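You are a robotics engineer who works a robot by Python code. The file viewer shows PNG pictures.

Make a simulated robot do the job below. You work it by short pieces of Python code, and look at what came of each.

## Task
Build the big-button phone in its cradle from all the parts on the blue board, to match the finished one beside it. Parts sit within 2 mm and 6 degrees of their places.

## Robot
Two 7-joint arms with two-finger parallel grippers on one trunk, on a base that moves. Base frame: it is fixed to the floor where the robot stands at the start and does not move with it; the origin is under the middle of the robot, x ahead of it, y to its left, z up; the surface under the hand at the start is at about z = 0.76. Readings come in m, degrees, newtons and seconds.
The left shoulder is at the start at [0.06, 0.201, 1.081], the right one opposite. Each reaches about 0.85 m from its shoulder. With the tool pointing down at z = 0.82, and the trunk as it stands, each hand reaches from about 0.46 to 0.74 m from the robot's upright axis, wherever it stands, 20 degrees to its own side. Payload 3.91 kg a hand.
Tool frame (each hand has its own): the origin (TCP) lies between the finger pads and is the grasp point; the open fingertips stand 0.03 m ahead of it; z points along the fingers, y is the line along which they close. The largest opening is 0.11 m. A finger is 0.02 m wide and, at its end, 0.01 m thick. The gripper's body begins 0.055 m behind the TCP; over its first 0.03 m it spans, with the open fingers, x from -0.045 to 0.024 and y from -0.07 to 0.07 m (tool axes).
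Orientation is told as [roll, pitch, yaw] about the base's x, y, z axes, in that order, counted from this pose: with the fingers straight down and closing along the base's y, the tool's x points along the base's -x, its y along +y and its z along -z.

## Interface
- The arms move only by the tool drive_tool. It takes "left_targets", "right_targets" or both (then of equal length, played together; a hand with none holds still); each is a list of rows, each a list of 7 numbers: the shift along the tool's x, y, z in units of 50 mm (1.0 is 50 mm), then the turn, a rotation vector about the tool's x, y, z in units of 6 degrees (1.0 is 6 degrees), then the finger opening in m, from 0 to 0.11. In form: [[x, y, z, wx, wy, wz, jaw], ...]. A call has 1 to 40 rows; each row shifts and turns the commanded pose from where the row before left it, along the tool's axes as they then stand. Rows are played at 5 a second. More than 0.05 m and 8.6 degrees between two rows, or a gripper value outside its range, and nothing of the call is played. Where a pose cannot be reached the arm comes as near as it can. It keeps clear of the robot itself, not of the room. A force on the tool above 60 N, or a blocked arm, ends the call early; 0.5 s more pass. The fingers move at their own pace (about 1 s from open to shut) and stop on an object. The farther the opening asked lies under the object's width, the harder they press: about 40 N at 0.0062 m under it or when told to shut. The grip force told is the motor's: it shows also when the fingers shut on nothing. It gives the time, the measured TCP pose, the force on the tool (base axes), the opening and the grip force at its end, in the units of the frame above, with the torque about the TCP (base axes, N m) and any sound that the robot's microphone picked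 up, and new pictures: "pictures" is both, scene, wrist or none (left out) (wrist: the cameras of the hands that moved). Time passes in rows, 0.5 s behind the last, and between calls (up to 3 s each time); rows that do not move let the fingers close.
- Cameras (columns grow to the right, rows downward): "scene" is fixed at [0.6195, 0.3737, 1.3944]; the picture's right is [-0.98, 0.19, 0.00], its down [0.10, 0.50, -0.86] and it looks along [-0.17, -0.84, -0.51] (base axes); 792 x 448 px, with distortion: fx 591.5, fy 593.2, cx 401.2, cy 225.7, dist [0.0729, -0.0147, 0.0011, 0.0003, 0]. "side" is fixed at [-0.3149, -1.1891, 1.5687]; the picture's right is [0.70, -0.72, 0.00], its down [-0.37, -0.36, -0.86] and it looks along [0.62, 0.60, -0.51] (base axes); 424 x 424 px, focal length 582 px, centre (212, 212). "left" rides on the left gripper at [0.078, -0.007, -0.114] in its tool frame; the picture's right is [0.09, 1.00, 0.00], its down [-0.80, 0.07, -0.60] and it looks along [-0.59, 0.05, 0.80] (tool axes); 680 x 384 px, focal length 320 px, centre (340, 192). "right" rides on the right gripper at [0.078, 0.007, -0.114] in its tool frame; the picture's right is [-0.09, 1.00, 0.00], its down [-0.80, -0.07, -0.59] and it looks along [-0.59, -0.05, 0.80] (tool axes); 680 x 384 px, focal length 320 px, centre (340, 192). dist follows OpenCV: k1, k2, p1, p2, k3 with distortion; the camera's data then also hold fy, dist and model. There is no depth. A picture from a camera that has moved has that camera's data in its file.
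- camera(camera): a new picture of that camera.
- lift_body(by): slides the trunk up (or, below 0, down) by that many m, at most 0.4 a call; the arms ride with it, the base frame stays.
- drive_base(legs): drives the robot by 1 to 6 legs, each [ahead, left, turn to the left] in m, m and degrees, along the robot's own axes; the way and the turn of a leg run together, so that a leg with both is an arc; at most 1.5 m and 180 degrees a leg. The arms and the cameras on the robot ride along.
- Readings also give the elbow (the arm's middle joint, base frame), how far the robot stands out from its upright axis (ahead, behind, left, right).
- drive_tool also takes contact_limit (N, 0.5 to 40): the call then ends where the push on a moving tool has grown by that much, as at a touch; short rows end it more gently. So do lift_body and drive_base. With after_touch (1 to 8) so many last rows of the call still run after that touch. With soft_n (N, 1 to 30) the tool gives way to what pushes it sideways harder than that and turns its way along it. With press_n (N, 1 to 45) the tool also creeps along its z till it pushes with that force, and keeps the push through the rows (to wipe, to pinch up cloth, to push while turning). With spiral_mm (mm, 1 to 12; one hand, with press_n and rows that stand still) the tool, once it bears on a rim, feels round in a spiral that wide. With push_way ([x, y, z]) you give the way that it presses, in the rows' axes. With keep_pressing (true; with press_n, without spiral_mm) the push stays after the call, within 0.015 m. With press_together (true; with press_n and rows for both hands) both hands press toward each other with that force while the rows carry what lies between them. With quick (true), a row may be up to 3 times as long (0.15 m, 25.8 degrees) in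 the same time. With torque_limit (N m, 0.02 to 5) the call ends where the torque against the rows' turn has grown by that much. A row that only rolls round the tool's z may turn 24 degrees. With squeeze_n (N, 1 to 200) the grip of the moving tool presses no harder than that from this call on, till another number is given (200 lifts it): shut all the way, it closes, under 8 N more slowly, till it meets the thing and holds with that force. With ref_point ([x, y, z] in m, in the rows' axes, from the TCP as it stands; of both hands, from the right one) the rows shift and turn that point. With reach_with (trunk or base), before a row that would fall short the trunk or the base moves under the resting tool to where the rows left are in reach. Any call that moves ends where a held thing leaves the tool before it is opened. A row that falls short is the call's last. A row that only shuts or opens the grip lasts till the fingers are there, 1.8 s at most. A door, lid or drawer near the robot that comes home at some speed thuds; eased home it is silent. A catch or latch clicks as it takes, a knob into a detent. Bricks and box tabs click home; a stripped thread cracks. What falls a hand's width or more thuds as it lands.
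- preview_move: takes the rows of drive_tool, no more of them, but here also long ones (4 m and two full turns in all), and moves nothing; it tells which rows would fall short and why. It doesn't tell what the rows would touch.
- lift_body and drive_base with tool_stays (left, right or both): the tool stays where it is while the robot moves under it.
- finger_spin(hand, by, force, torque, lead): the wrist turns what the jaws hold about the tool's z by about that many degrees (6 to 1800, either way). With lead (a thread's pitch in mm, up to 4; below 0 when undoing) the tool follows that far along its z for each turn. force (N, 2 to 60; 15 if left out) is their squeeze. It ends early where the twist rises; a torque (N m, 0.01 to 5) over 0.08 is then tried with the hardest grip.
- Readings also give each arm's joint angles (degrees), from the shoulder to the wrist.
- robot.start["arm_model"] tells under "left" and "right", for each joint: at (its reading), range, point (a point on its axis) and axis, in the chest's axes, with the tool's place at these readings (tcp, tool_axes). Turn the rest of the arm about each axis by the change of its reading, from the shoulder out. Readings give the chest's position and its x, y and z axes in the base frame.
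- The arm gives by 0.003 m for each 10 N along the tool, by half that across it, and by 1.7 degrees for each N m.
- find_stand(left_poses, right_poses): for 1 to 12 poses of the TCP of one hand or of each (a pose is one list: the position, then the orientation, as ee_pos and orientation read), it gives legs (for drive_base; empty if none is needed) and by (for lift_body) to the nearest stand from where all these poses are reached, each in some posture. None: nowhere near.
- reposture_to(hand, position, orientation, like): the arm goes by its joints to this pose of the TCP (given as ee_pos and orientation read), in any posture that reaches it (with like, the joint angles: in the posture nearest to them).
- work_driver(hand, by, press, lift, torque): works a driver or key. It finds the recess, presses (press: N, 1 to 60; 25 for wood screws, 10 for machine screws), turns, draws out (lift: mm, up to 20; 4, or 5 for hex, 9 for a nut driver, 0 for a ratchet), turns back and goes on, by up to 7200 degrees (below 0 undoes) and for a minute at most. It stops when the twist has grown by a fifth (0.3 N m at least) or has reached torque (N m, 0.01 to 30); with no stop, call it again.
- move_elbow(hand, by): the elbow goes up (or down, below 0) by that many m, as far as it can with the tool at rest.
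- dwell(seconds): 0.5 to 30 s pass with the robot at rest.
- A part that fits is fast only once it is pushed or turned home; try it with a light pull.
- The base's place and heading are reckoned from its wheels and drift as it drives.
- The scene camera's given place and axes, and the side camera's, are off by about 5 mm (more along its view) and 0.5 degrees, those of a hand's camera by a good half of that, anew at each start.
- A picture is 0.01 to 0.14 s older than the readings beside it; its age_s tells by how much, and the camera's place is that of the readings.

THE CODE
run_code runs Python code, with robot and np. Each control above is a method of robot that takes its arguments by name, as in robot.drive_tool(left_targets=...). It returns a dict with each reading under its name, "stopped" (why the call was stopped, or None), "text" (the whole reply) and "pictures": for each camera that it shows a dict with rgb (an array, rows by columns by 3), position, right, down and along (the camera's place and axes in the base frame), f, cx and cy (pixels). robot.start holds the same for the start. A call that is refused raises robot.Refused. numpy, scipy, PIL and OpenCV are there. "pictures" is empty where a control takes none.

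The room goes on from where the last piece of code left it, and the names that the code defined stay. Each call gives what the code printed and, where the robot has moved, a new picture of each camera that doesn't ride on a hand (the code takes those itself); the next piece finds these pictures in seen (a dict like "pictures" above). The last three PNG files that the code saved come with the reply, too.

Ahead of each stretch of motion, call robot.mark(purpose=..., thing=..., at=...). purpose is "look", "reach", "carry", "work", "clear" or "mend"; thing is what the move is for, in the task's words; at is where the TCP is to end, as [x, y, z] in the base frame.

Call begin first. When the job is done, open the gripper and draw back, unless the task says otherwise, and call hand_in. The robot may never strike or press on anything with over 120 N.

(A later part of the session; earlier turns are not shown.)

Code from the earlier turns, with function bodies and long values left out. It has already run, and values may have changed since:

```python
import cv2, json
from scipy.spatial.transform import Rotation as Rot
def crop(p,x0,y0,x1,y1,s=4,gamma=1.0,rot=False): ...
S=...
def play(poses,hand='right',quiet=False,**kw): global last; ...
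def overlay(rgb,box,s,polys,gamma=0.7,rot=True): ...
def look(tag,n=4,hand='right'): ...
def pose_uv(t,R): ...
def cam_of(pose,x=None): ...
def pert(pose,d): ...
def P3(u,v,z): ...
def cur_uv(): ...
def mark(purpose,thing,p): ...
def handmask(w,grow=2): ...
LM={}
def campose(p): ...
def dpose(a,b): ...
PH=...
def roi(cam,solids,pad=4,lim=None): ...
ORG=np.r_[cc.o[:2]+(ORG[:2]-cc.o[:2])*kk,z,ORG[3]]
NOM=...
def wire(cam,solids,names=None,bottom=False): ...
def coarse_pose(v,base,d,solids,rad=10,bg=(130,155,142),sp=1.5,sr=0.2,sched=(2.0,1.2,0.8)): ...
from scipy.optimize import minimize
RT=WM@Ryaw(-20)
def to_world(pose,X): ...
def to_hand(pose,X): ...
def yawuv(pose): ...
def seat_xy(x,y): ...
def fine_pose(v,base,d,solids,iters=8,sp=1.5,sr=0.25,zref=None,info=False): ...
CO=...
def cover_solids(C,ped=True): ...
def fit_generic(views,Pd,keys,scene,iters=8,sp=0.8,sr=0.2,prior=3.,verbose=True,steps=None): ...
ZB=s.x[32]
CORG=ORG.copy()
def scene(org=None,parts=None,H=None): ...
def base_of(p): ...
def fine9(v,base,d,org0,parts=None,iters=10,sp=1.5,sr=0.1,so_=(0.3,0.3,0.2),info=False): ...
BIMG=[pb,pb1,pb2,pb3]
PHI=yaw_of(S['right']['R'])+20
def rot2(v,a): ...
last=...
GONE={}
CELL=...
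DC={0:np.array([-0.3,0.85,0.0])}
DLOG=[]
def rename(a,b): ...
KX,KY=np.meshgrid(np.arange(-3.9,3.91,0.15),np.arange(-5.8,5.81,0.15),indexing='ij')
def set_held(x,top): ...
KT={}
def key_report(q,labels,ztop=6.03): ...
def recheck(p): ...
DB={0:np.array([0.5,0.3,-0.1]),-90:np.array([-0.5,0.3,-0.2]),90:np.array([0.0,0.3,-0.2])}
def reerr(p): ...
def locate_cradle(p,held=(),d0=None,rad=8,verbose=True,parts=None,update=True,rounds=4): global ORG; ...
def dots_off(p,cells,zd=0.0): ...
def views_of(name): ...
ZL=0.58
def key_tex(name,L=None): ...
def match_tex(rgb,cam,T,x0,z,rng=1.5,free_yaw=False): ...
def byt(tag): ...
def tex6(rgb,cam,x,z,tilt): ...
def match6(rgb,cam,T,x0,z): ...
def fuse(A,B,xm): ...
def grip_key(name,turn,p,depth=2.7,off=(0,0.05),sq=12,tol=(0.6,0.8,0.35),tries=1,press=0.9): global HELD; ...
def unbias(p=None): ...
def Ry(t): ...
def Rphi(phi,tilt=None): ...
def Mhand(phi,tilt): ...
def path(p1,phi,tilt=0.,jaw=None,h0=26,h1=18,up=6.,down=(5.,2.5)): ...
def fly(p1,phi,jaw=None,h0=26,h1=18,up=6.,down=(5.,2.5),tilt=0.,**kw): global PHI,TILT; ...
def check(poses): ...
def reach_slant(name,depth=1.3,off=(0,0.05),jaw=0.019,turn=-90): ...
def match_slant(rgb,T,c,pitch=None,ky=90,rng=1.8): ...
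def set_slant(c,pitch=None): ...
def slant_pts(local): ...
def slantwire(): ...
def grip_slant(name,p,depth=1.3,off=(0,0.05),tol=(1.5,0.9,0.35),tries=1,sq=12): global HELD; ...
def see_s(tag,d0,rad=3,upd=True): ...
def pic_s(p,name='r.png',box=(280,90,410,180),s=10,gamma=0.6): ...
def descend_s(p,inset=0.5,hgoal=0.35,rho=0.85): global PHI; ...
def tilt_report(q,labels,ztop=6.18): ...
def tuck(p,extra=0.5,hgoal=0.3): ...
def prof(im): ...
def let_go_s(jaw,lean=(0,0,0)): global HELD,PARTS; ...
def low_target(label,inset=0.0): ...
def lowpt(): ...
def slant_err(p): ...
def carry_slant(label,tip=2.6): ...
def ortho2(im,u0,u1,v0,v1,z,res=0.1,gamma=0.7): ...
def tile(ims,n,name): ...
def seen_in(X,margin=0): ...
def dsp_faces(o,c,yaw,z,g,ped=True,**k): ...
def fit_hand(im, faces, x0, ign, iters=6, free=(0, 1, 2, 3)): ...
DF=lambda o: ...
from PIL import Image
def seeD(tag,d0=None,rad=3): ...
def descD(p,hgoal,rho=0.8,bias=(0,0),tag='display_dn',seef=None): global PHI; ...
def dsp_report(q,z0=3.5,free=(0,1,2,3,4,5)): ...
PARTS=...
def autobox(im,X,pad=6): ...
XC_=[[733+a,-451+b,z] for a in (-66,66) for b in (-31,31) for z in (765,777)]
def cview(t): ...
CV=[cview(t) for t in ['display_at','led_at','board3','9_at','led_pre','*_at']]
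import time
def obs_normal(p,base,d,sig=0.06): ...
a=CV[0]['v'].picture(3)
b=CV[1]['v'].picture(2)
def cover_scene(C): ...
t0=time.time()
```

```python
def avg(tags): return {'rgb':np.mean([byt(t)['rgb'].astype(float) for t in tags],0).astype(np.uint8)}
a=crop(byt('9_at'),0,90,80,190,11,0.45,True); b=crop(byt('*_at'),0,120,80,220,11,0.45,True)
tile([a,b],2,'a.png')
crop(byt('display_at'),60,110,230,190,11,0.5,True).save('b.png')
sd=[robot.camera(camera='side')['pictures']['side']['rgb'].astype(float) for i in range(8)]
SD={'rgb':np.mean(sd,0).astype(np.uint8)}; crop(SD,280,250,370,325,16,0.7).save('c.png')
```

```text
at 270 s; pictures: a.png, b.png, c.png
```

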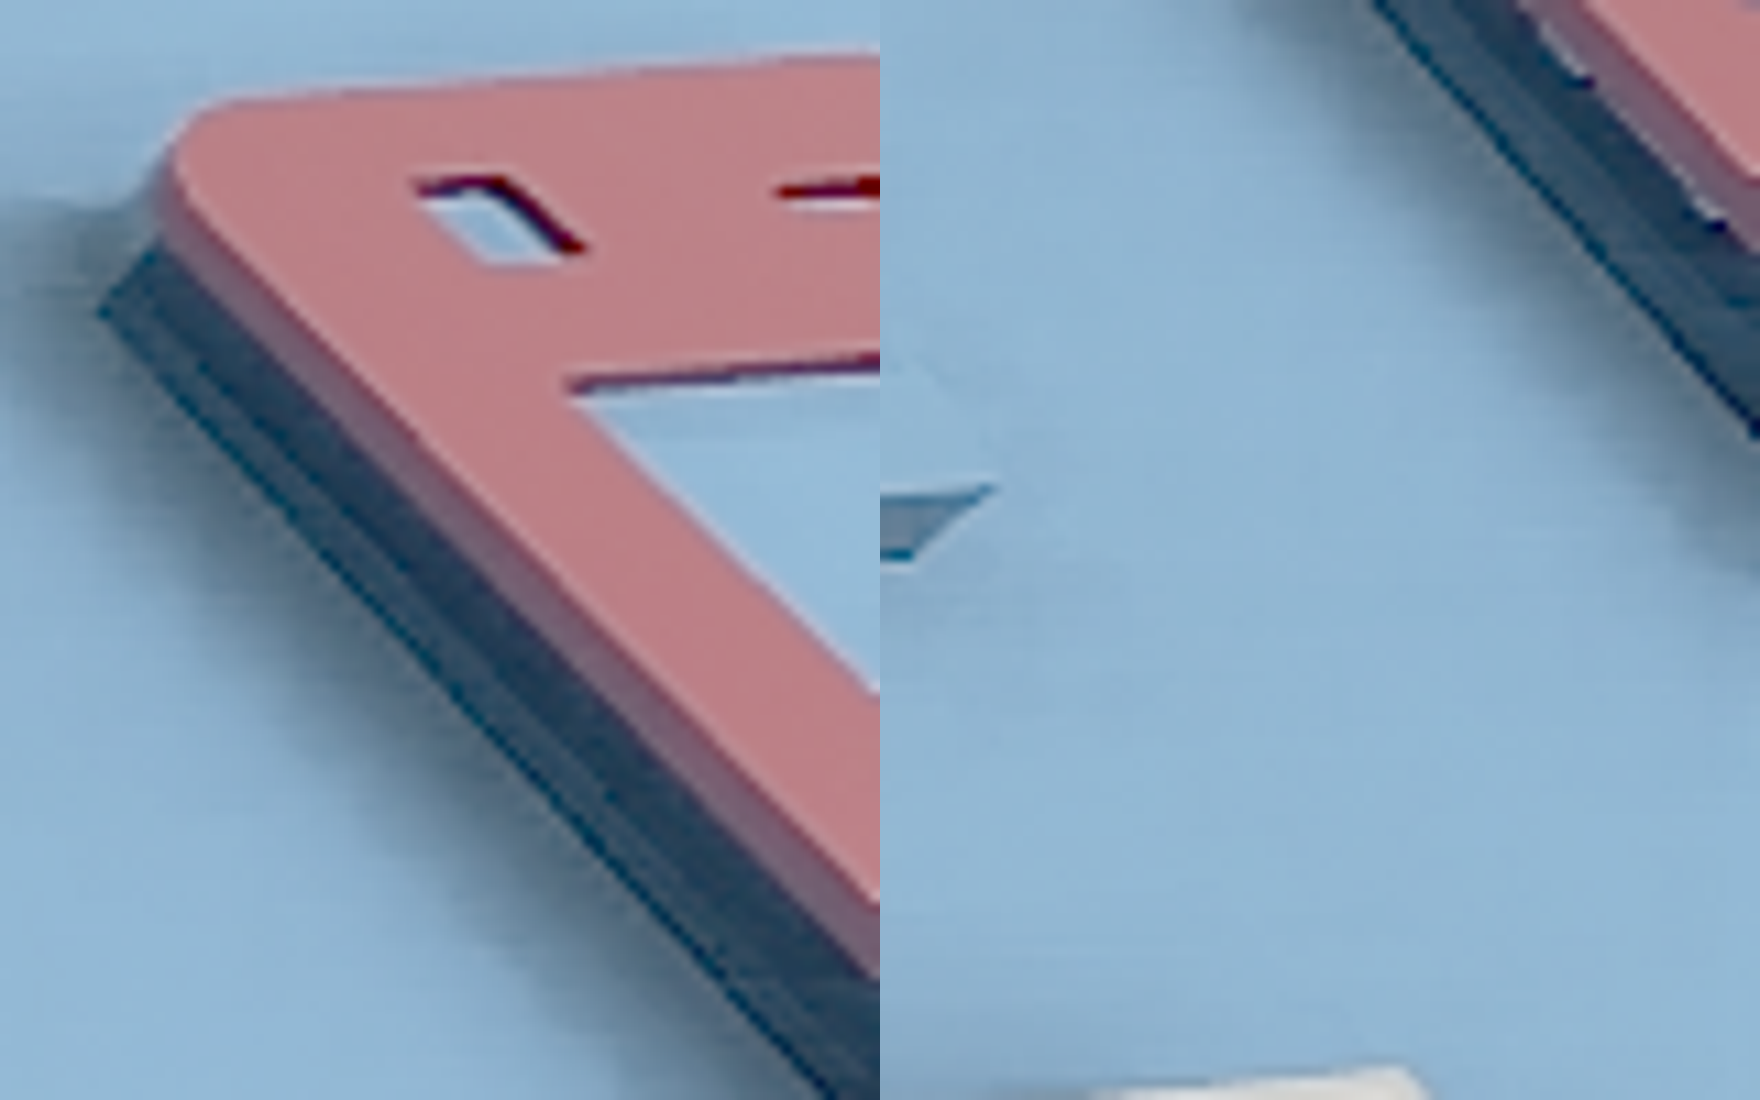

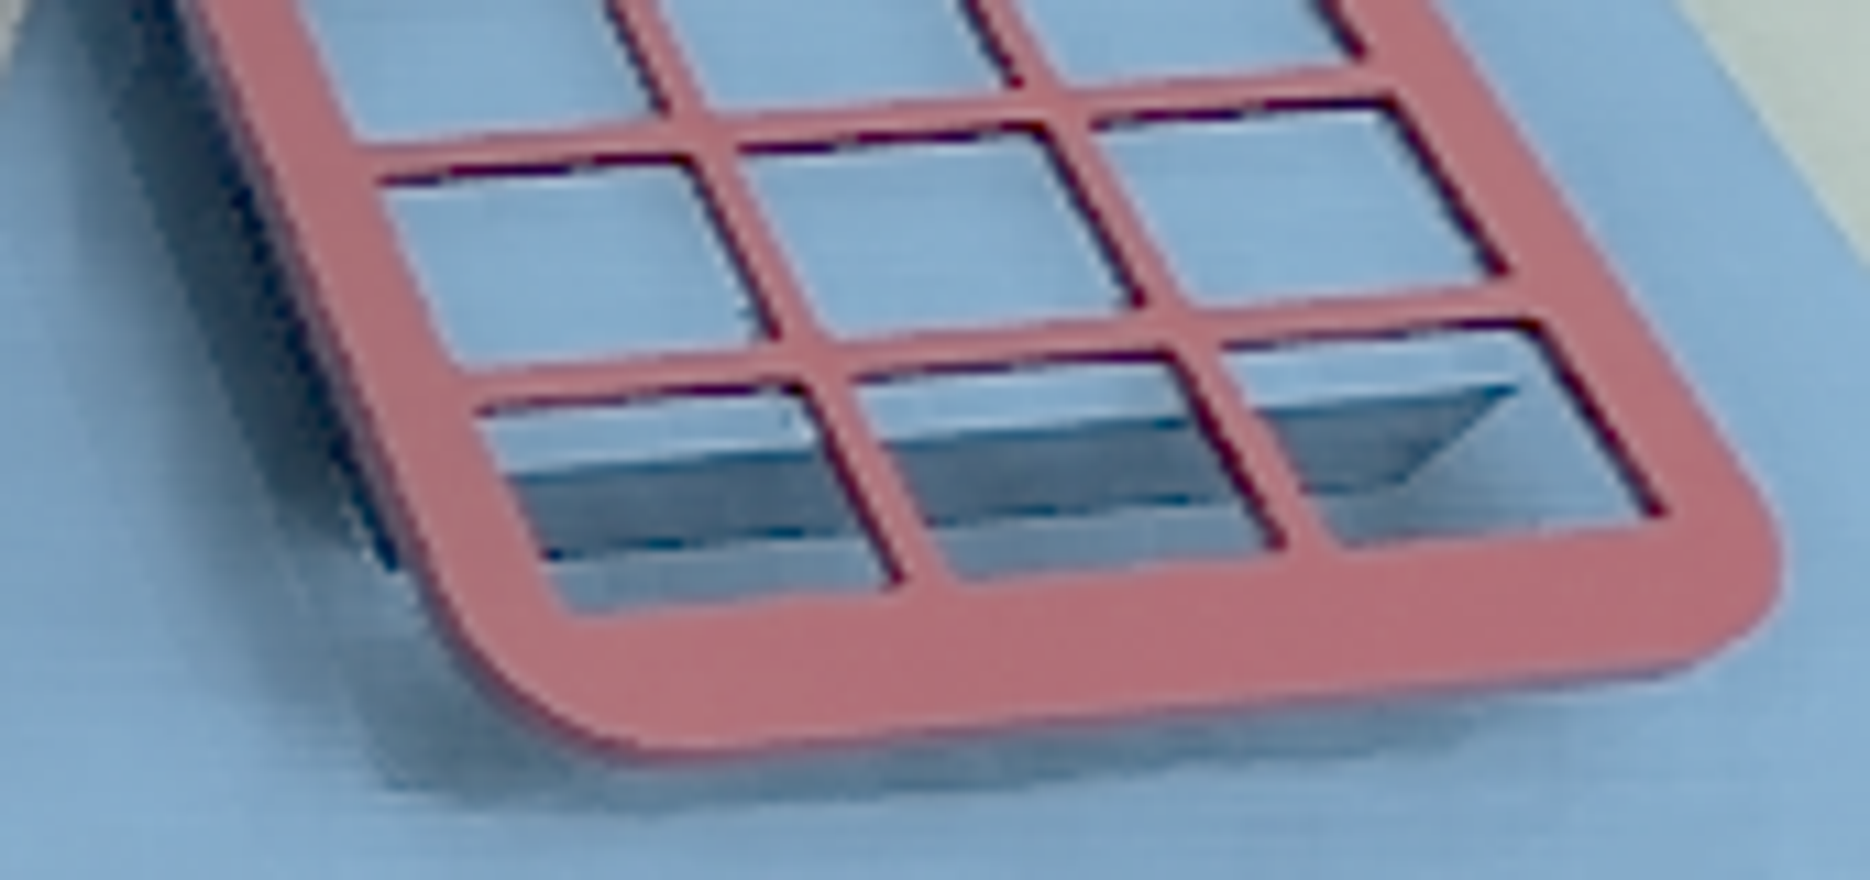

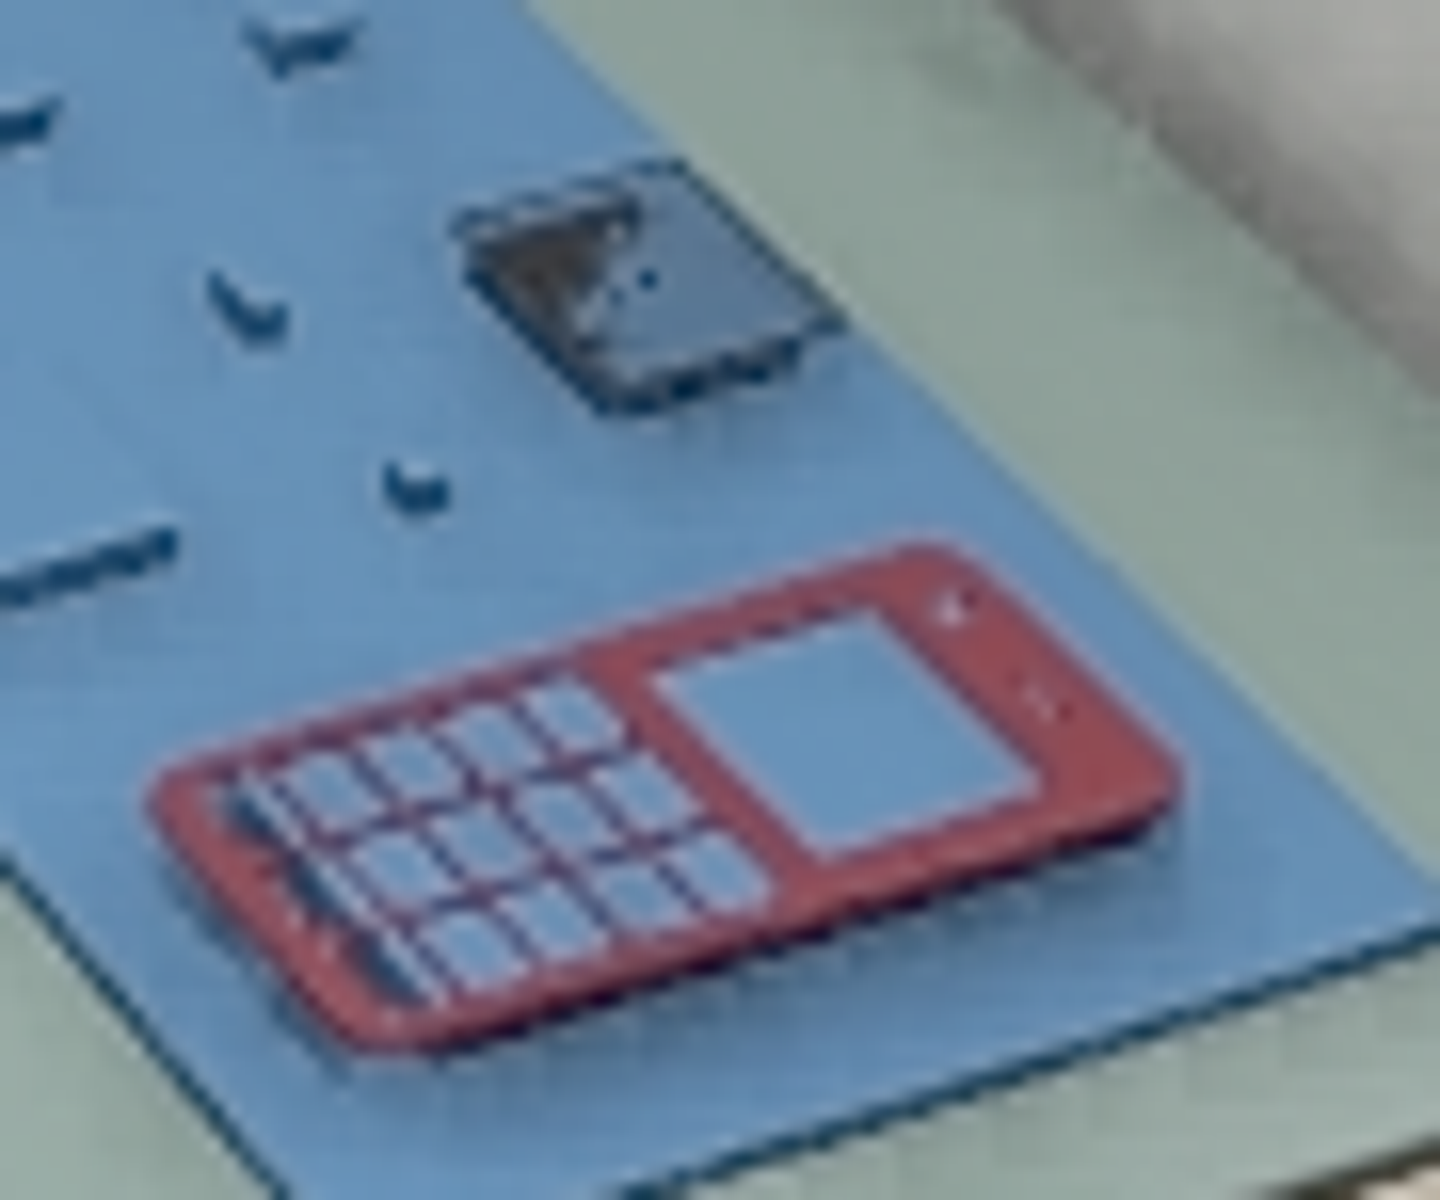

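```python
DB[0]=np.array([0.0,3.0,1.9])
gx=0.0
tgtC=np.r_[place(np.array([[gx,0]]),[CO['u'],CO['v']],CO['yaw'])[0],CO['z']+29.15-2.3]
check(path(tgtC-DB[0],CO['yaw'],0.,0.070))
print(last['text'])
```

```text
15 rows, max step 43.1 mm 0.1 deg
every row is in reach
clock: 270.2
left_ee_pos: [0.4399, 0.0, 1.0438]
left_orientation: [0.1, 0.2, 10.0]
left_contact_force: [0.1, -0.1, -0.1]
left_torque: [0.01, 0.03, -0.01]
left_width: 0.11
left_grip_force: 0.0
left_joint angles: [-45.7, 37.7, 0.1, 93.3, -15.4, 64.6, 54.3]
left_elbow: [0.2367, 0.1972, 1.3836]
right_ee_pos: [0.3013, -0.3825, 0.8114]
right_orientation: [0.1, -0.1, -20.7]
right_contact_force: [0.4, -0.7, 2.6]
right_torque: [0.02, -0.01, -0.01]
right_width: 0.0494
right_grip_force: 0.0
right_joint angles: [49.3, 26.0, -18.7, 133.8, -1.1, 2.9, -33.2]
right_elbow: [0.29, -0.3678, 1.3297]
right joints allow a turn about the tool's z of: [280.0, -210.0]
trunk travel left (down, up): [-0.525, 0.065]
robot x, y, heading: [0.0623, 0.0074, 10.1]
stands out: [0.423, 0.287, 0.298, 0.49]
chest position: [0.0642, 0.009, 1.0812]
chest axes: [[0.9847, 0.1744, -0.0012], [-0.1744, 0.9847, 0.0012], [0.0014, -0.001, 1.0]]
at 270 s; pictures: scene, side
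```

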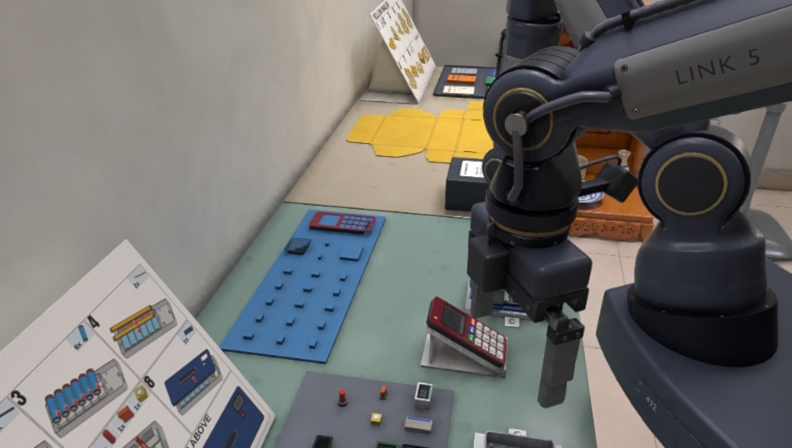

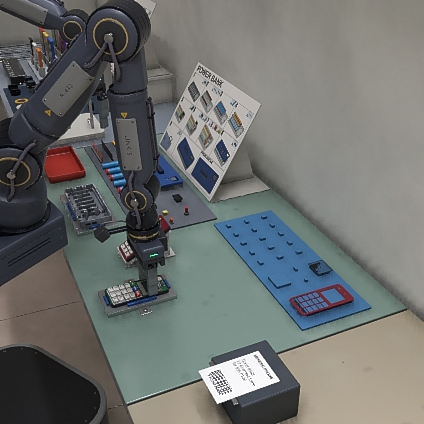

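```python
mark('reach','front cover',P3(*tgtC))
r=fly(tgtC-DB[0],CO['yaw'],jaw=0.070)
def see_cover(tag,d0,rad=8):
    p=look(tag); base=base_of(p); so=cover_scene(CO)
    v=View(p['rgb'],roi(cam_of(base),so,10),handmask(p['w']))
    d=np.zeros(6); d[:len(d0)]=d0
    NOM.setdefault('cov',((125,42,52),(70,25,35))); NOM.setdefault('blk',((65,115,165),(20,45,75)))
    d,n=coarse_pose(v,base,d,so,rad=rad,bg=(65,115,165),sr=0.05,sched=(1.2,0.8))
    d,c=fine_pose(v,base,d,so,sp=3,sr=0.12,zref=CO['z'],iters=10)
    p.update(pose=pert(base,d),d=d,view=v); X=to_hand(p['pose'],[CO['u'],CO['v'],CO['z']])
    p['inhand']=np.r_[X,CO['yaw']-yawuv(p['pose'])]
    print(tag,'dev',d.round(2),'ncc %.2f cost %.2f'%(n,c),'cover in hand',p['inhand'].round(2)); return p
p=see_cover('cover_at',DB[0])
overlay(p['rgb'],(200,0,480,240),6,wire(cam_of(p['pose']),cover_solids(CO)[:1]),0.8).save('a.png')
```

```text
t 273.7 pos [ 0.5323 -0.6738  0.8054] err mm [-1.1  3.6  3.9] ori [0.0, -0.1, -21.7] F [0.3, 0.0, 0.2] w 0.0704 g 0.1 | stop: None ["right joints allow a turn about the tool's z of: [210.0, -150.0]"]
cover_at dev [-0.21  4.2   2.59  0.   -0.07 -0.03] ncc 0.83 cost 0.14 cover in hand [  0.26  -1.11 -27.55   0.19]
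at 274 s; pictures: scene, side, a.png
```

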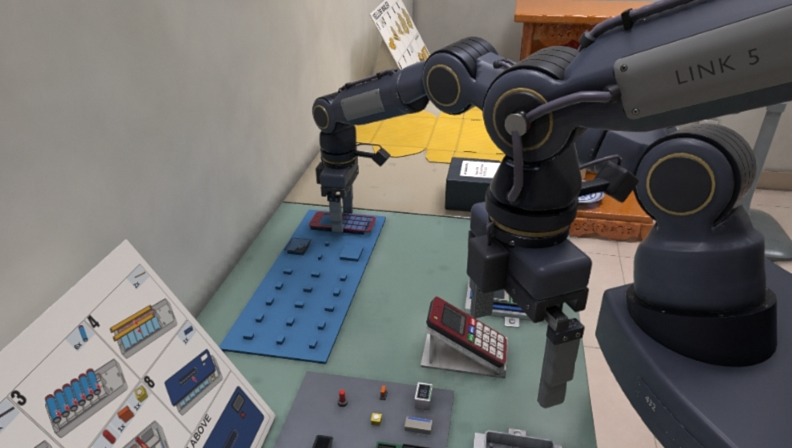

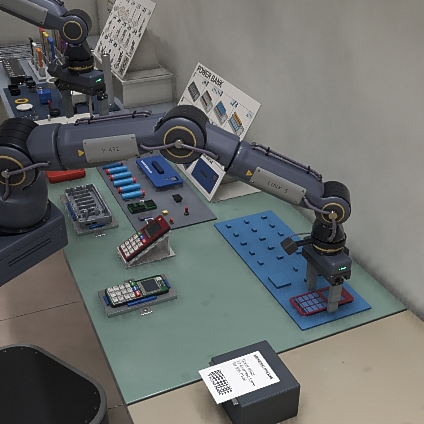

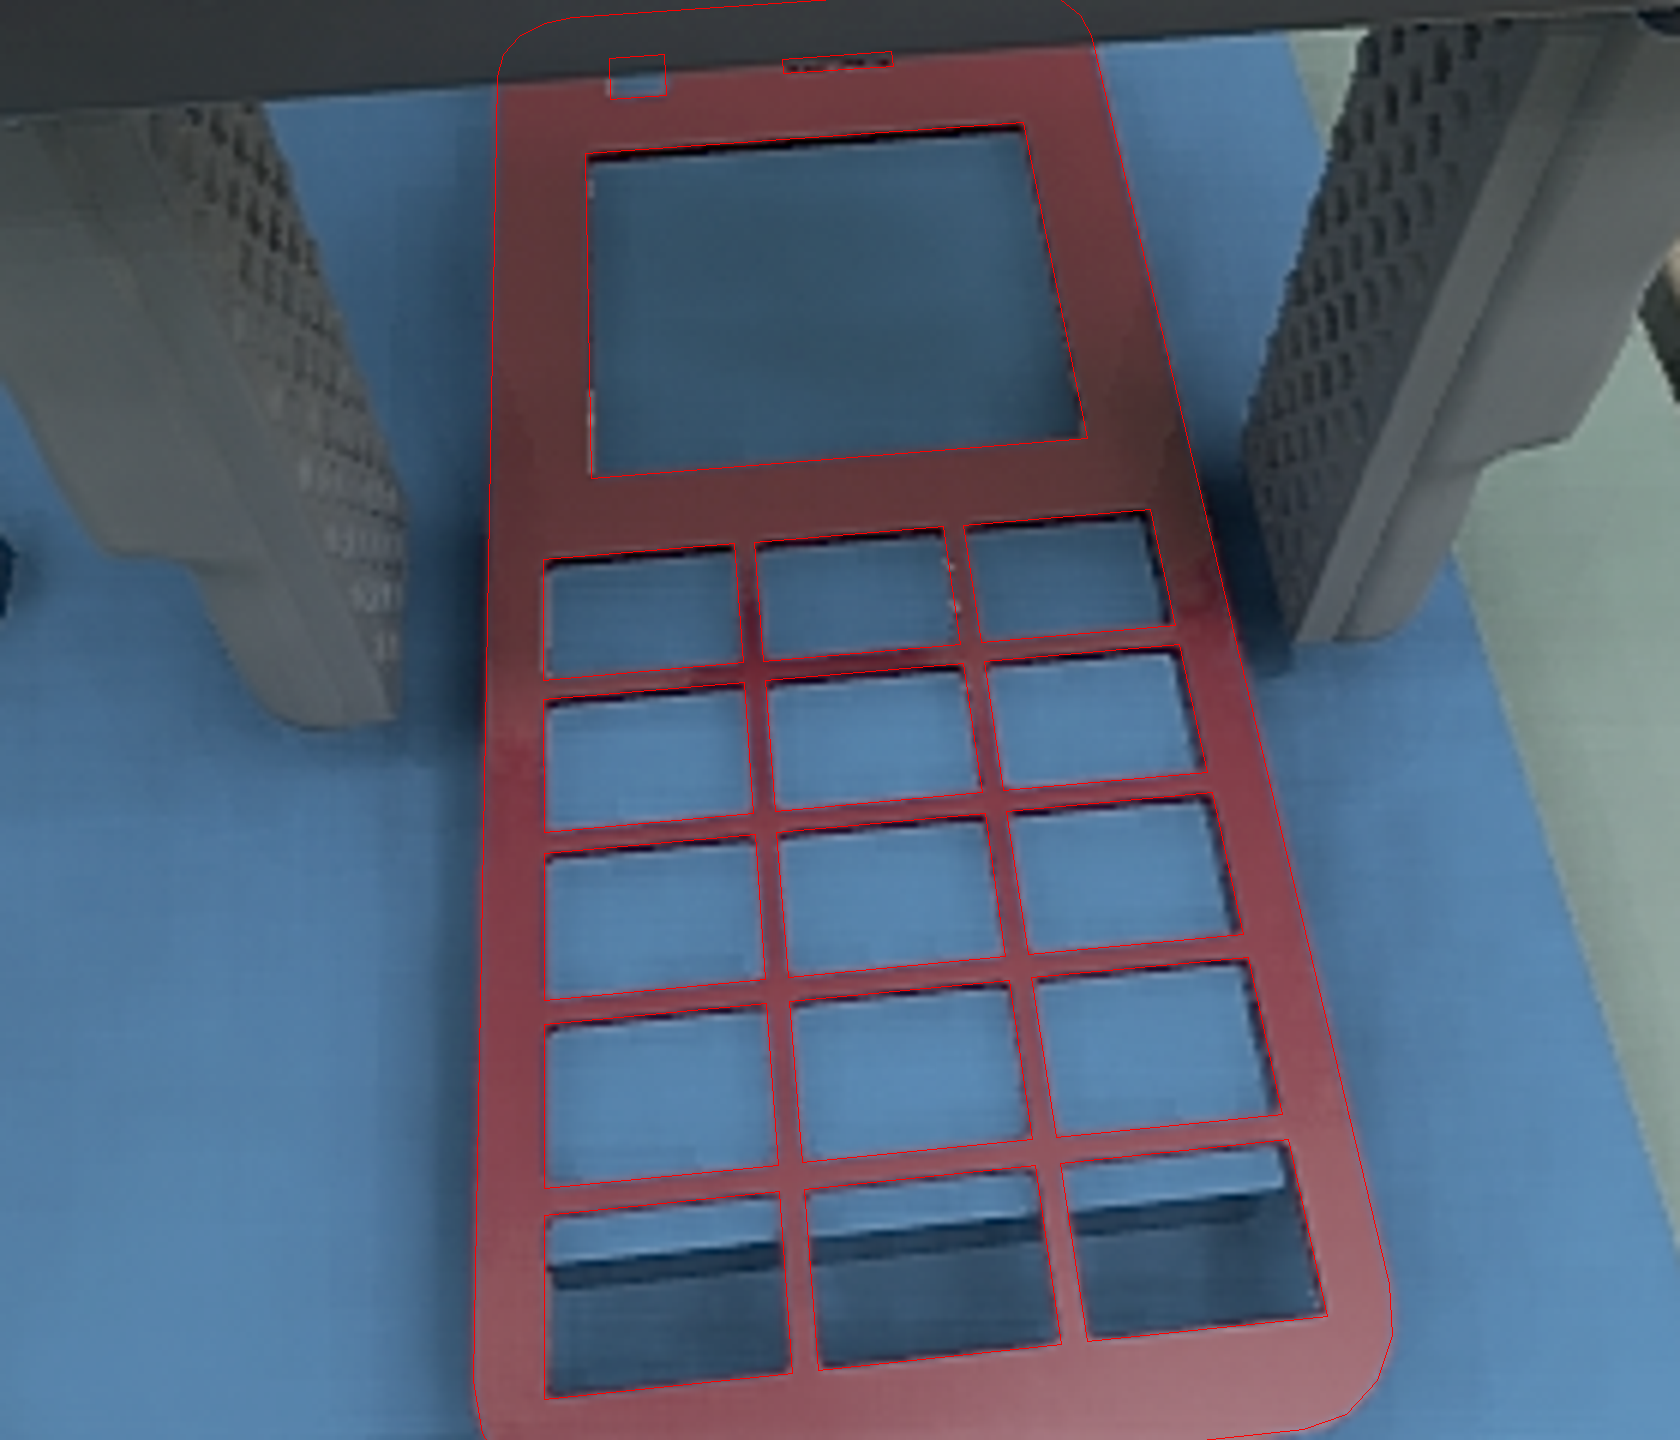

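```python
s=S['right']; c=cur_uv()+[0,-0.9,-0.6]
r=play([(P3(*c),s['R'],s['jaw']),(P3(*c),s['R'],0.0),(P3(*c),s['R'],0.0)],squeeze_n=14)
q=see_cover('cover_held',p['d'][:3]+[0,-0.2,0],rad=4)
overlay(q['rgb'],(200,0,480,240),6,wire(cam_of(q['pose']),cover_solids(CO)[:1]),0.8).save('a.png')
```

```text
t 275.5 pos [ 0.5342 -0.6749  0.8039] err mm [1.1 3.4 3. ] ori [0.1, 0.0, -21.7] F [-0.3, 1.2, 0.2] w 0.06 g 12.0 | stop: None ["right joints allow a turn about the tool's z of: [210.0, -150.0]"]
cover_held dev [ 0.79  4.19  1.6  -0.67  0.05  0.06] ncc 0.78 cost 0.19 cover in hand [ -0.73   0.03 -25.95   0.03]
at 275 s; pictures: scene, side, a.png
```

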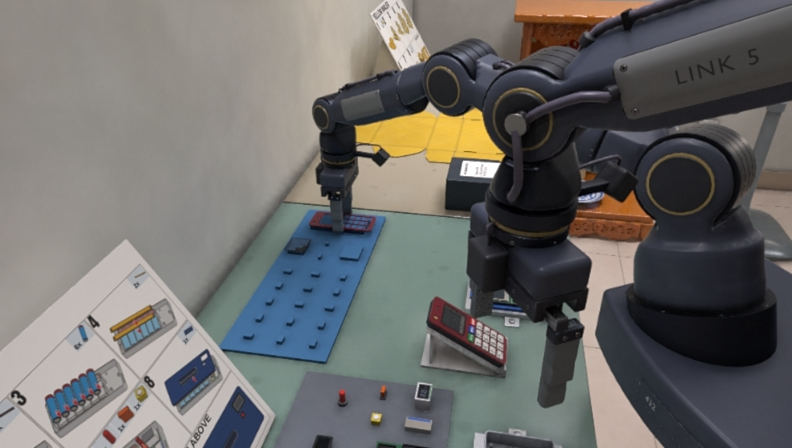

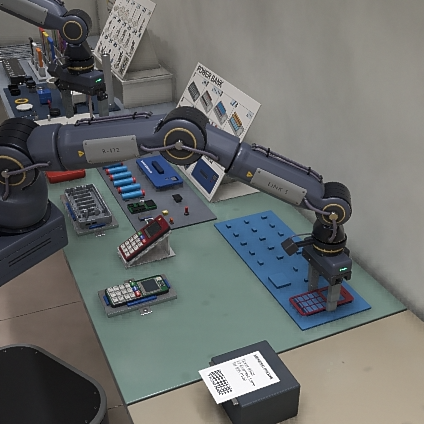

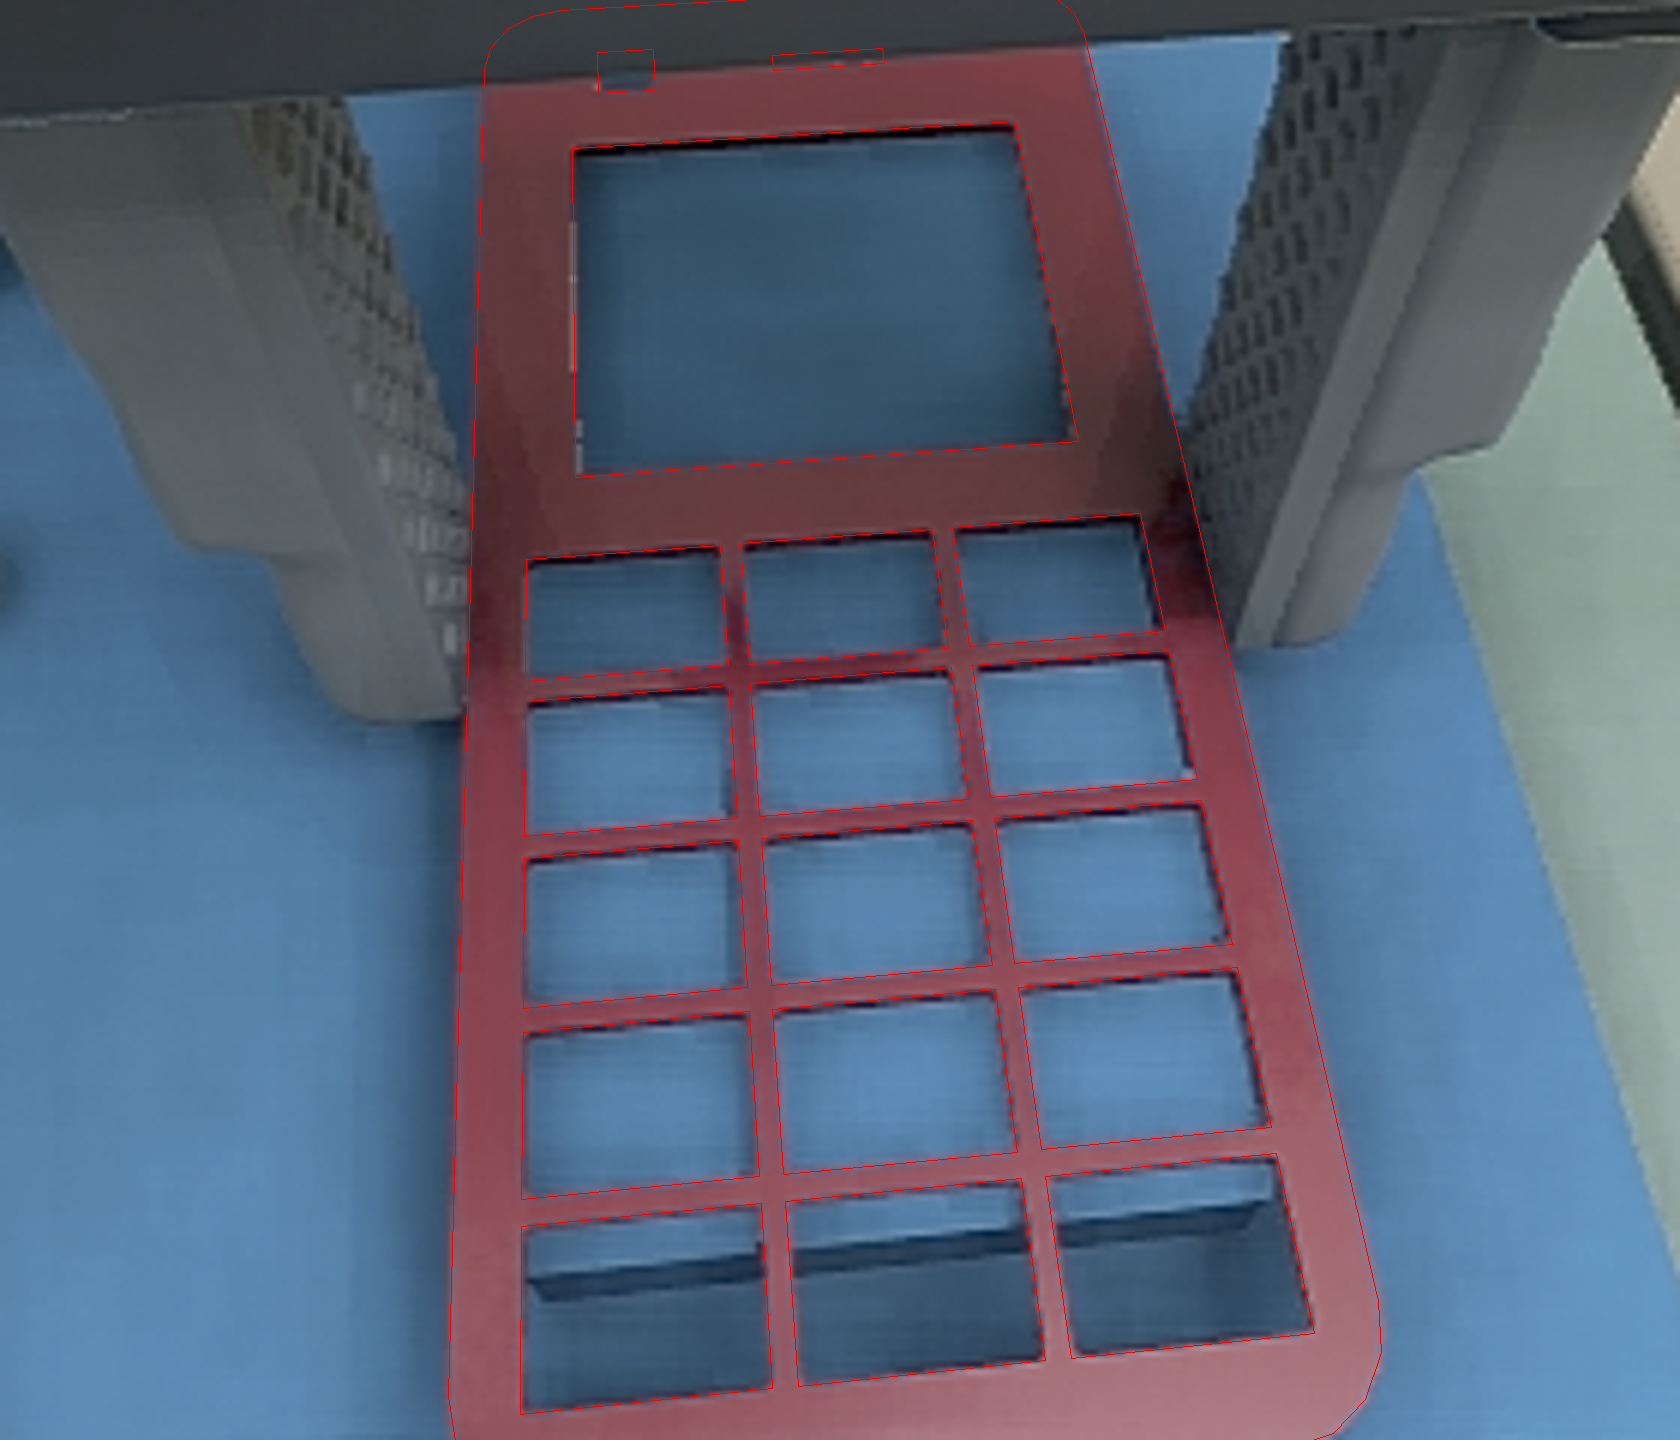

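```python
C0=dict(CO,u=0.,v=0.,yaw=0.,z=0.); CS0=cover_solids(C0)
def cover_in_hand(p,pose0=None,extra=(),verbose=True,sr=2.0):
    # returns the hand's pose in the cover's frame (origin: middle of its top face)
    base=pose0 if pose0 is not None else (np.array([0.73,0,26.]),RT.copy())
    so=list(extra)+CS0; v=View(p['rgb'],roi(cam_of(base),CS0,6),handmask(p['w']))
    d,c=fine_pose(v,base,np.zeros(6),so,sp=3,sr=sr,zref=0.,iters=14); hp=pert(base,d)
    X=to_hand(hp,[0,0,0]); R=np.stack([to_hand(hp,e)-X for e in np.eye(3)],1); e=Rot.from_matrix(R).as_euler('ZXY',degrees=True)
    if verbose: print(p['tag'],'cover in hand',X.round(2),'yaw,roll,pitch',e.round(2),'cost %.2f'%c)
    p['hp']=hp; p['cv']=v; return hp,np.r_[X,e]
hp0,x0=cover_in_hand(p,(np.array([-0.26,1.11,27.55]),RT.copy()))
hp,x=cover_in_hand(q)
hp,x=cover_in_hand(q,hp)
print(campose(q)[1]@RT.T, Rot.from_matrix(campose(q)[1]@RT.T).as_euler('ZXY',degrees=True),Rot.from_matrix(campose(p)[1]@RT.T).as_euler('ZXY',degrees=True))
Image.fromarray(q['cv'].picture(3)).save('a.png')
```

```text
cover_at cover in hand [  0.24  -1.06 -27.51] yaw,roll,pitch [0.19 0.21 0.01] cost 0.20
cover_held cover in hand [ -0.76   0.11 -25.9 ] yaw,roll,pitch [ 0.19  1.46 -0.13] cost 0.18
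cover_held cover in hand [ -0.76   0.11 -25.89] yaw,roll,pitch [ 0.19  1.46 -0.13] cost 0.18
[[ 0.99957209  0.02922527  0.00123245]
 [-0.02922745  0.99957117  0.00179512]
 [-0.00117945 -0.00183037  0.99999763]] [-1.67472574 -0.10487261  0.06757787] [-1.7473423  -0.19522494  0.09302751]
at 275 s; pictures: a.png
```

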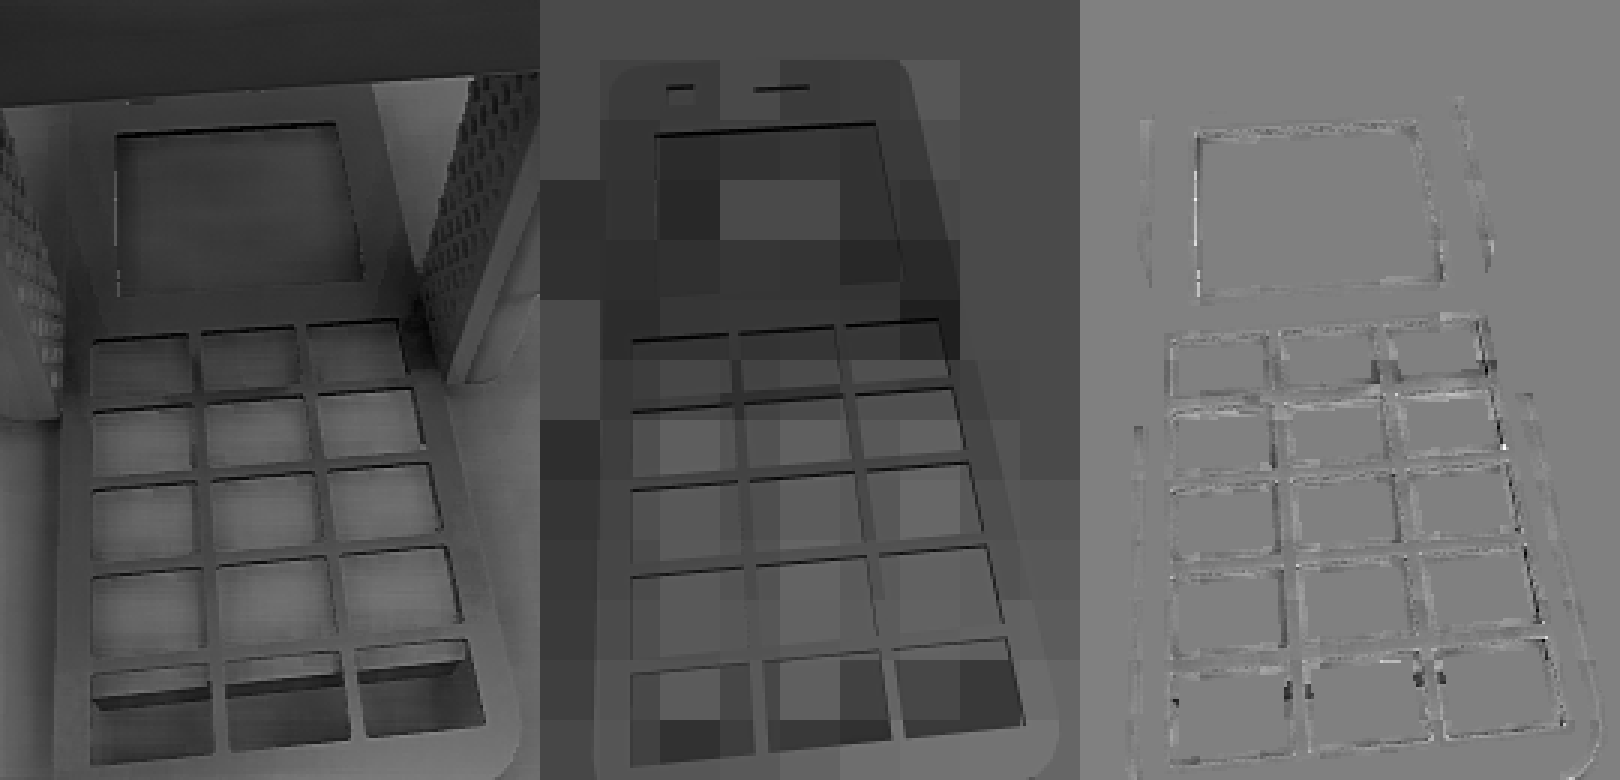

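```python
print({k:(type(v),getattr(v,'shape',None)) for k,v in list(KT.items())[:2]}, CELL)
print([(s['name'],s['poly'].mean(0).round(2),np.ptp(s['poly'],axis=0).round(2),round(s['z0'],2),round(s['z1'],2)) for s in PARTS[4:12]], len(PARTS))
for t,ls in (('9_rel',[k for k in CELL if k not in('9',)]),('display_rel',['CALL','MENU','END','1','2','3','4','5','6'])):
    print(t); 
    try: key_report(byt(t),ls)
    except Exception as e: print(e)
```

```text
{'MENU': (<class 'numpy.ndarray'>, (53, 78)), '2': (<class 'numpy.ndarray'>, (53, 78))} {'CALL': (np.float64(24.999999999999996), np.float64(17.48770606185449)), 'MENU': (np.float64(24.999999999999996), np.float64(0.0)), 'END': (np.float64(24.999999999999996), np.float64(-17.48770606185449)), '1': (np.float64(12.499999999999998), np.float64(17.48770606185449)), '2': (np.float64(12.499999999999998), np.float64(0.0)), '3': (np.float64(12.499999999999998), np.float64(-17.48770606185449)), '4': (np.float64(0.0), np.float64(17.48770606185449)), '5': (np.float64(0.0), np.float64(0.0)), '6': (np.float64(0.0), np.float64(-17.48770606185449)), '7': (np.float64(-12.499999999999998), np.float64(17.48770606185449)), '8': (np.float64(-12.499999999999998), np.float64(0.0)), '9': (np.float64(-12.499999999999998), np.float64(-17.48770606185449)), '*': (np.float64(-24.999999999999996), np.float64(17.48770606185449)), '0': (np.float64(-24.999999999999996), np.float64(0.0)), '#': (np.float64(-24.999999999999996), np.float64(-17.48770606185449))}
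[('capB1', array([25.,  0.]), array([11.16, 15.8 ]), 0.2, np.float64(0.81)), ('capB', array([25.,  0.]), array([ 9.49, 14.42]), np.float64(0.81), np.float64(5.93)), ('capB*', array([25.,  0.]), array([ 7.49, 12.42]), np.float64(5.93), np.float64(5.94)), ('fl', array([12.5,  0. ]), array([11.16, 15.8 ]), 0.3, np.float64(0.91)), ('cap', array([12.5,  0. ]), array([ 9.49, 14.42]), np.float64(0.91), np.float64(6.03)), ('cap*', array([12.5,  0. ]), array([ 7.49, 12.42]), np.float64(6.03), np.float64(6.04)), ('fl', array([0., 0.]), array([11.16, 15.8 ]), 0.3, np.float64(0.91)), ('cap', array([-0.,  0.]), array([ 9.49, 14.42]), np.float64(0.91), np.float64(6.03))] 51
9_rel
   key CALL off [ 0.03 -0.2 ] yaw 0.4 ncc 0.99
   key MENU off [-0.08 -0.24] yaw 0.5 ncc 0.88
   key END off [-0.28 -0.23] yaw -0.2 ncc 0.99
   key 1 off [-0.32 -0.23] yaw -0.2 ncc 0.99
   key 2 off [0.11 0.09] yaw 0.7 ncc 0.97
   key 3 off [-0.02 -0.12] yaw 1.3 ncc 0.92
   key 4 off [-0.22 -0.18] yaw -0.4 ncc 0.98
   key 5 off [-0.08 -0.35] yaw -0.2 ncc 0.98
   key 6 off [-1.23 -0.66] yaw 0.9 ncc 0.23
   key 7 off [-0.03 -0.28] yaw 0.2 ncc 0.99
   key 8 off [-0.31 -0.06] yaw 0.6 ncc 0.97
   key * off [0.02 0.06] yaw 0.3 ncc 0.99
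   key 0 off [-0.19 -0.25] yaw -0.2 ncc 0.99
   key # off [0.51 1.78] yaw -14.9 ncc 0.23
display_rel
   key CALL off [ 0.12 -0.13] yaw 0.6 ncc 0.98
   key MENU off [-0.04 -0.1 ] yaw 0.3 ncc 0.90
   key END off [-0.27 -0.08] yaw -0.3 ncc 0.96
   key 1 off [-0.25 -0.14] yaw 0.2 ncc 0.98
   key 2 off [0.2  0.18] yaw 1.3 ncc 0.97
   key 3 off [-0.06 -0.01] yaw -0.1 ncc 0.98
   key 4 off [-0.15 -0.1 ] yaw 0.0 ncc 0.99
   key 5 off [-0.05 -0.24] yaw -0.3 ncc 0.96
   key 6 off [ 0.16 -0.05] yaw 0.2 ncc 0.99
at 275 s; pictures: none, as the robot has not moved
```

```python
HP=hp; XH=x.copy()
for k in [k for k in LM if k[0]=='h']: GONE[k]=LM.pop(k)
def cover_mask(hp,grow=1):
    im=render(cam_of(hp),CS0,(0,0,680,384),{}); m=cv2.resize((im>0).astype(np.float32),(680,384),interpolation=cv2.INTER_AREA)>0.05
    m=m.astype(np.uint8)
    if grow: m=cv2.dilate(m,np.ones((2*grow+1,2*grow+1),np.uint8))
    return 1-m.astype(np.float32)
def texm(G_,M_,cam,x,z):
    P=place(np.c_[KX.ravel(),KY.ravel()],x[:2],x[2]); uv=cam.proj(np.c_[P,np.full(len(P),z)]).reshape(*KX.shape,2).astype(np.float32)-0.5
    g=np.log(cv2.remap(G_,uv[...,0],uv[...,1],cv2.INTER_CUBIC).clip(3,255)+10)
    m=cv2.remap(M_,uv[...,0],uv[...,1],cv2.INTER_LINEAR)
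    return g,m
def match_masked(rgb,M_,cam,T,x0,z,rng=1.5):
    G_=rgb.astype(np.float32).mean(-1); z=z+ZL; T=T.astype(np.float32)
    def sc(a,b,m=None):
        g,m2=texm(G_,M_,cam,[a,b,x0[2]],z); m=m2 if m is None else m
        f=lambda x,s:cv2.GaussianBlur(x*m,(0,0),s)/(cv2.GaussianBlur(m,(0,0),s)+1e-3)
        g=f(g,1.5)-f(g,12); t=T-f(T,12); g=g-(g*m).sum()/m.sum(); t=t-(t*m).sum()/m.sum()
        return float((g*t*m).sum()/np.sqrt((g*g*m).sum()*(t*t*m).sum()+1e-12))
    best=max((sc(x0[0]+a,x0[1]+b),a,b) for a in np.arange(-rng,rng+.01,0.3) for b in np.arange(-rng,rng+.01,0.3))
    s0=np.array([x0[0]+best[1],x0[1]+best[2]]); m=texm(G_,M_,cam,[*s0,x0[2]],z)[1]
    o=minimize(lambda v:-sc(v[0],v[1],m),s0,method='Nelder-Mead',options=dict(xatol=0.005,fatol=1e-5,initial_simplex=np.vstack([s0,s0+0.15*np.eye(2)])))
    return o.x,-o.fun
def locate_masked(p,m,d0,rad=6,rounds=3,update=True):
    global ORG
    base=base_of(p); so=scene(); v=View(p['rgb'],roi(cam_of(base),so,6),handmask(p['w'])*m); d=np.zeros(6); d[:len(d0)]=d0
    d,n=coarse_pose(v,base,d,so,rad=rad,sched=(1.5,0.8) if rad>3 else (0.9,),sr=0.05); org=ORG.copy()
    for k in range(rounds):
        d,o2,c=fine9(v,base,d[:6],org,PARTS,so_=(0.6,0.6,0.4)); ch=np.abs(o2-org).max(); org=o2
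        if ch<0.04: break
    if update: ORG=org
    p.update(pose=pert(base,d),d=d[:6],view=v,parts=list(PARTS),org=org)
    print(p['tag'],'true',p['pose'][0].round(2),'dev',d[:6].round(2),'phone',(org-CORG)[[0,1,3]].round(2),'ncc %.2f cost %.2f'%(n,c),'TCP above ORG %.2f'%(p['pose'][0][2]-ORG[2]))
NOM['dsp']=((165,163,155),(90,92,90)); NOM['scr']=((40,44,48),(40,44,48))
def keys_vs_holes(p,hp,verbose=True):
    cam=cam_of(p['pose']); M_=cover_mask(hp)*handmask(p['w']); org=p['org']; out={}
    for k,c in CELL.items():
        w=place(np.array([c]),org[:2],org[3])[0]
        x,cc=match_masked(p['rgb'],M_,cam,KT[k],np.r_[w,org[3]],org[2]+6.03,rng=1.2)
        Xc=to_world(hp,to_hand(p['pose'],np.r_[x,org[2]+6.76]))   # key top in the cover's frame
        hole=np.array([C0['kx']+c[0]*C0['pu']/PH['pu'],c[1]*C0['pv']/PH['pv']])
        out[k]=np.r_[Xc[:2]-hole,Xc[2]+C0['t'],cc,hole]
    A=np.array(list(out.values())); ok=A[:,3]>0.75
    J=np.vstack([np.c_[np.ones(ok.sum()),np.zeros(ok.sum()),-np.radians(A[ok,5])],np.c_[np.zeros(ok.sum()),np.ones(ok.sum()),np.radians(A[ok,4]-C0['kx'])]])
    s=np.linalg.lstsq(J,np.r_[A[ok,0],A[ok,1]],rcond=None)[0]
    if verbose:
        ks=list(out)
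        for i in range(5): print('   ',' | '.join('%4s %5.2f %5.2f z%5.2f c%.2f'%(k,*out[k][:4]) for k in ks[3*i:3*i+3]))
    print('   keypad relative to holes: shift',s[:2].round(2),'yaw %.2f'%s[2],'range u',A[ok,0].min().round(2),A[ok,0].max().round(2),'v',A[ok,1].min().round(2),A[ok,1].max().round(2),'key tops above underside',A[:,2].min().round(2),A[:,2].max().round(2))
    p['kerr']=s; p['kh']=out; return s
def seeC(tag,d0,rad=3,refit=True):
    global HP,XH
    p=look(tag); locate_masked(p,cover_mask(HP),d0,rad); keys_vs_holes(p,HP); DLOG.append((tag,PHI,cur_uv(),p['d'].copy())); return p
DC[0]=np.array([-0.3,3.8,2.3])
phi=ORG[3]-XH[3]; k5=to_hand(HP,[C0['kx'],0,0])
txy=seat_xy(-0.05,-0.08)-rot2(k5[:2],phi); tgt=np.r_[txy,ORG[2]+37.0]
mark('carry','front cover',P3(*np.r_[txy,ORG[2]+31.5]))
r=fly(tgt-DC[0],phi)
p=seeC('cover_hov',DC[0],rad=8)
crop(p,200,0,480,240,6,0.8,True).save('a.png')
```

```text
t 278.9 pos [ 0.2768 -0.3756  0.816 ] err mm [-0.4  1.6  3.6] ori [0.0, 0.0, -20.7] F [0.3, 0.2, -0.4] w 0.06 g 12.4 | stop: None ["right joints allow a turn about the tool's z of: [360.0, -220.0]"]
cover_hov true [ 389.75 -256.72  814.56] dev [0.23 2.89 2.18 0.   0.3  0.03] phone [-0.57 -0.26  0.46] ncc 0.66 cost 0.56 TCP above ORG 36.88
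    CALL -0.01  0.84 z-3.38 c0.95 | MENU -0.18  0.88 z-2.95 c0.91 |  END -0.47  0.89 z-2.52 c0.91
       1 -0.35  0.85 z-3.40 c0.97 |    2 -0.02  1.18 z-2.98 c0.98 |    3 -0.28  0.98 z-2.54 c0.97
       4 -0.23  0.95 z-3.42 c0.98 |    5 -0.22  0.81 z-2.99 c0.96 |    6 -0.10  0.99 z-2.56 c0.98
       7 -0.12  0.94 z-3.44 c0.96 |    8 -0.49  1.15 z-3.02 c0.97 |    9 -0.52  1.06 z-2.59 c0.98
       * -0.10  1.32 z-3.47 c0.96 |    0 -0.34  1.01 z-3.03 c0.97 |    # -0.13  1.33 z-2.61 c0.92
   keypad relative to holes: shift [-0.24  1.01] yaw -0.30 range u -0.52 -0.01 v 0.81 1.33 key tops above underside -3.47 -2.52
at 279 s; pictures: scene, side, a.png
```

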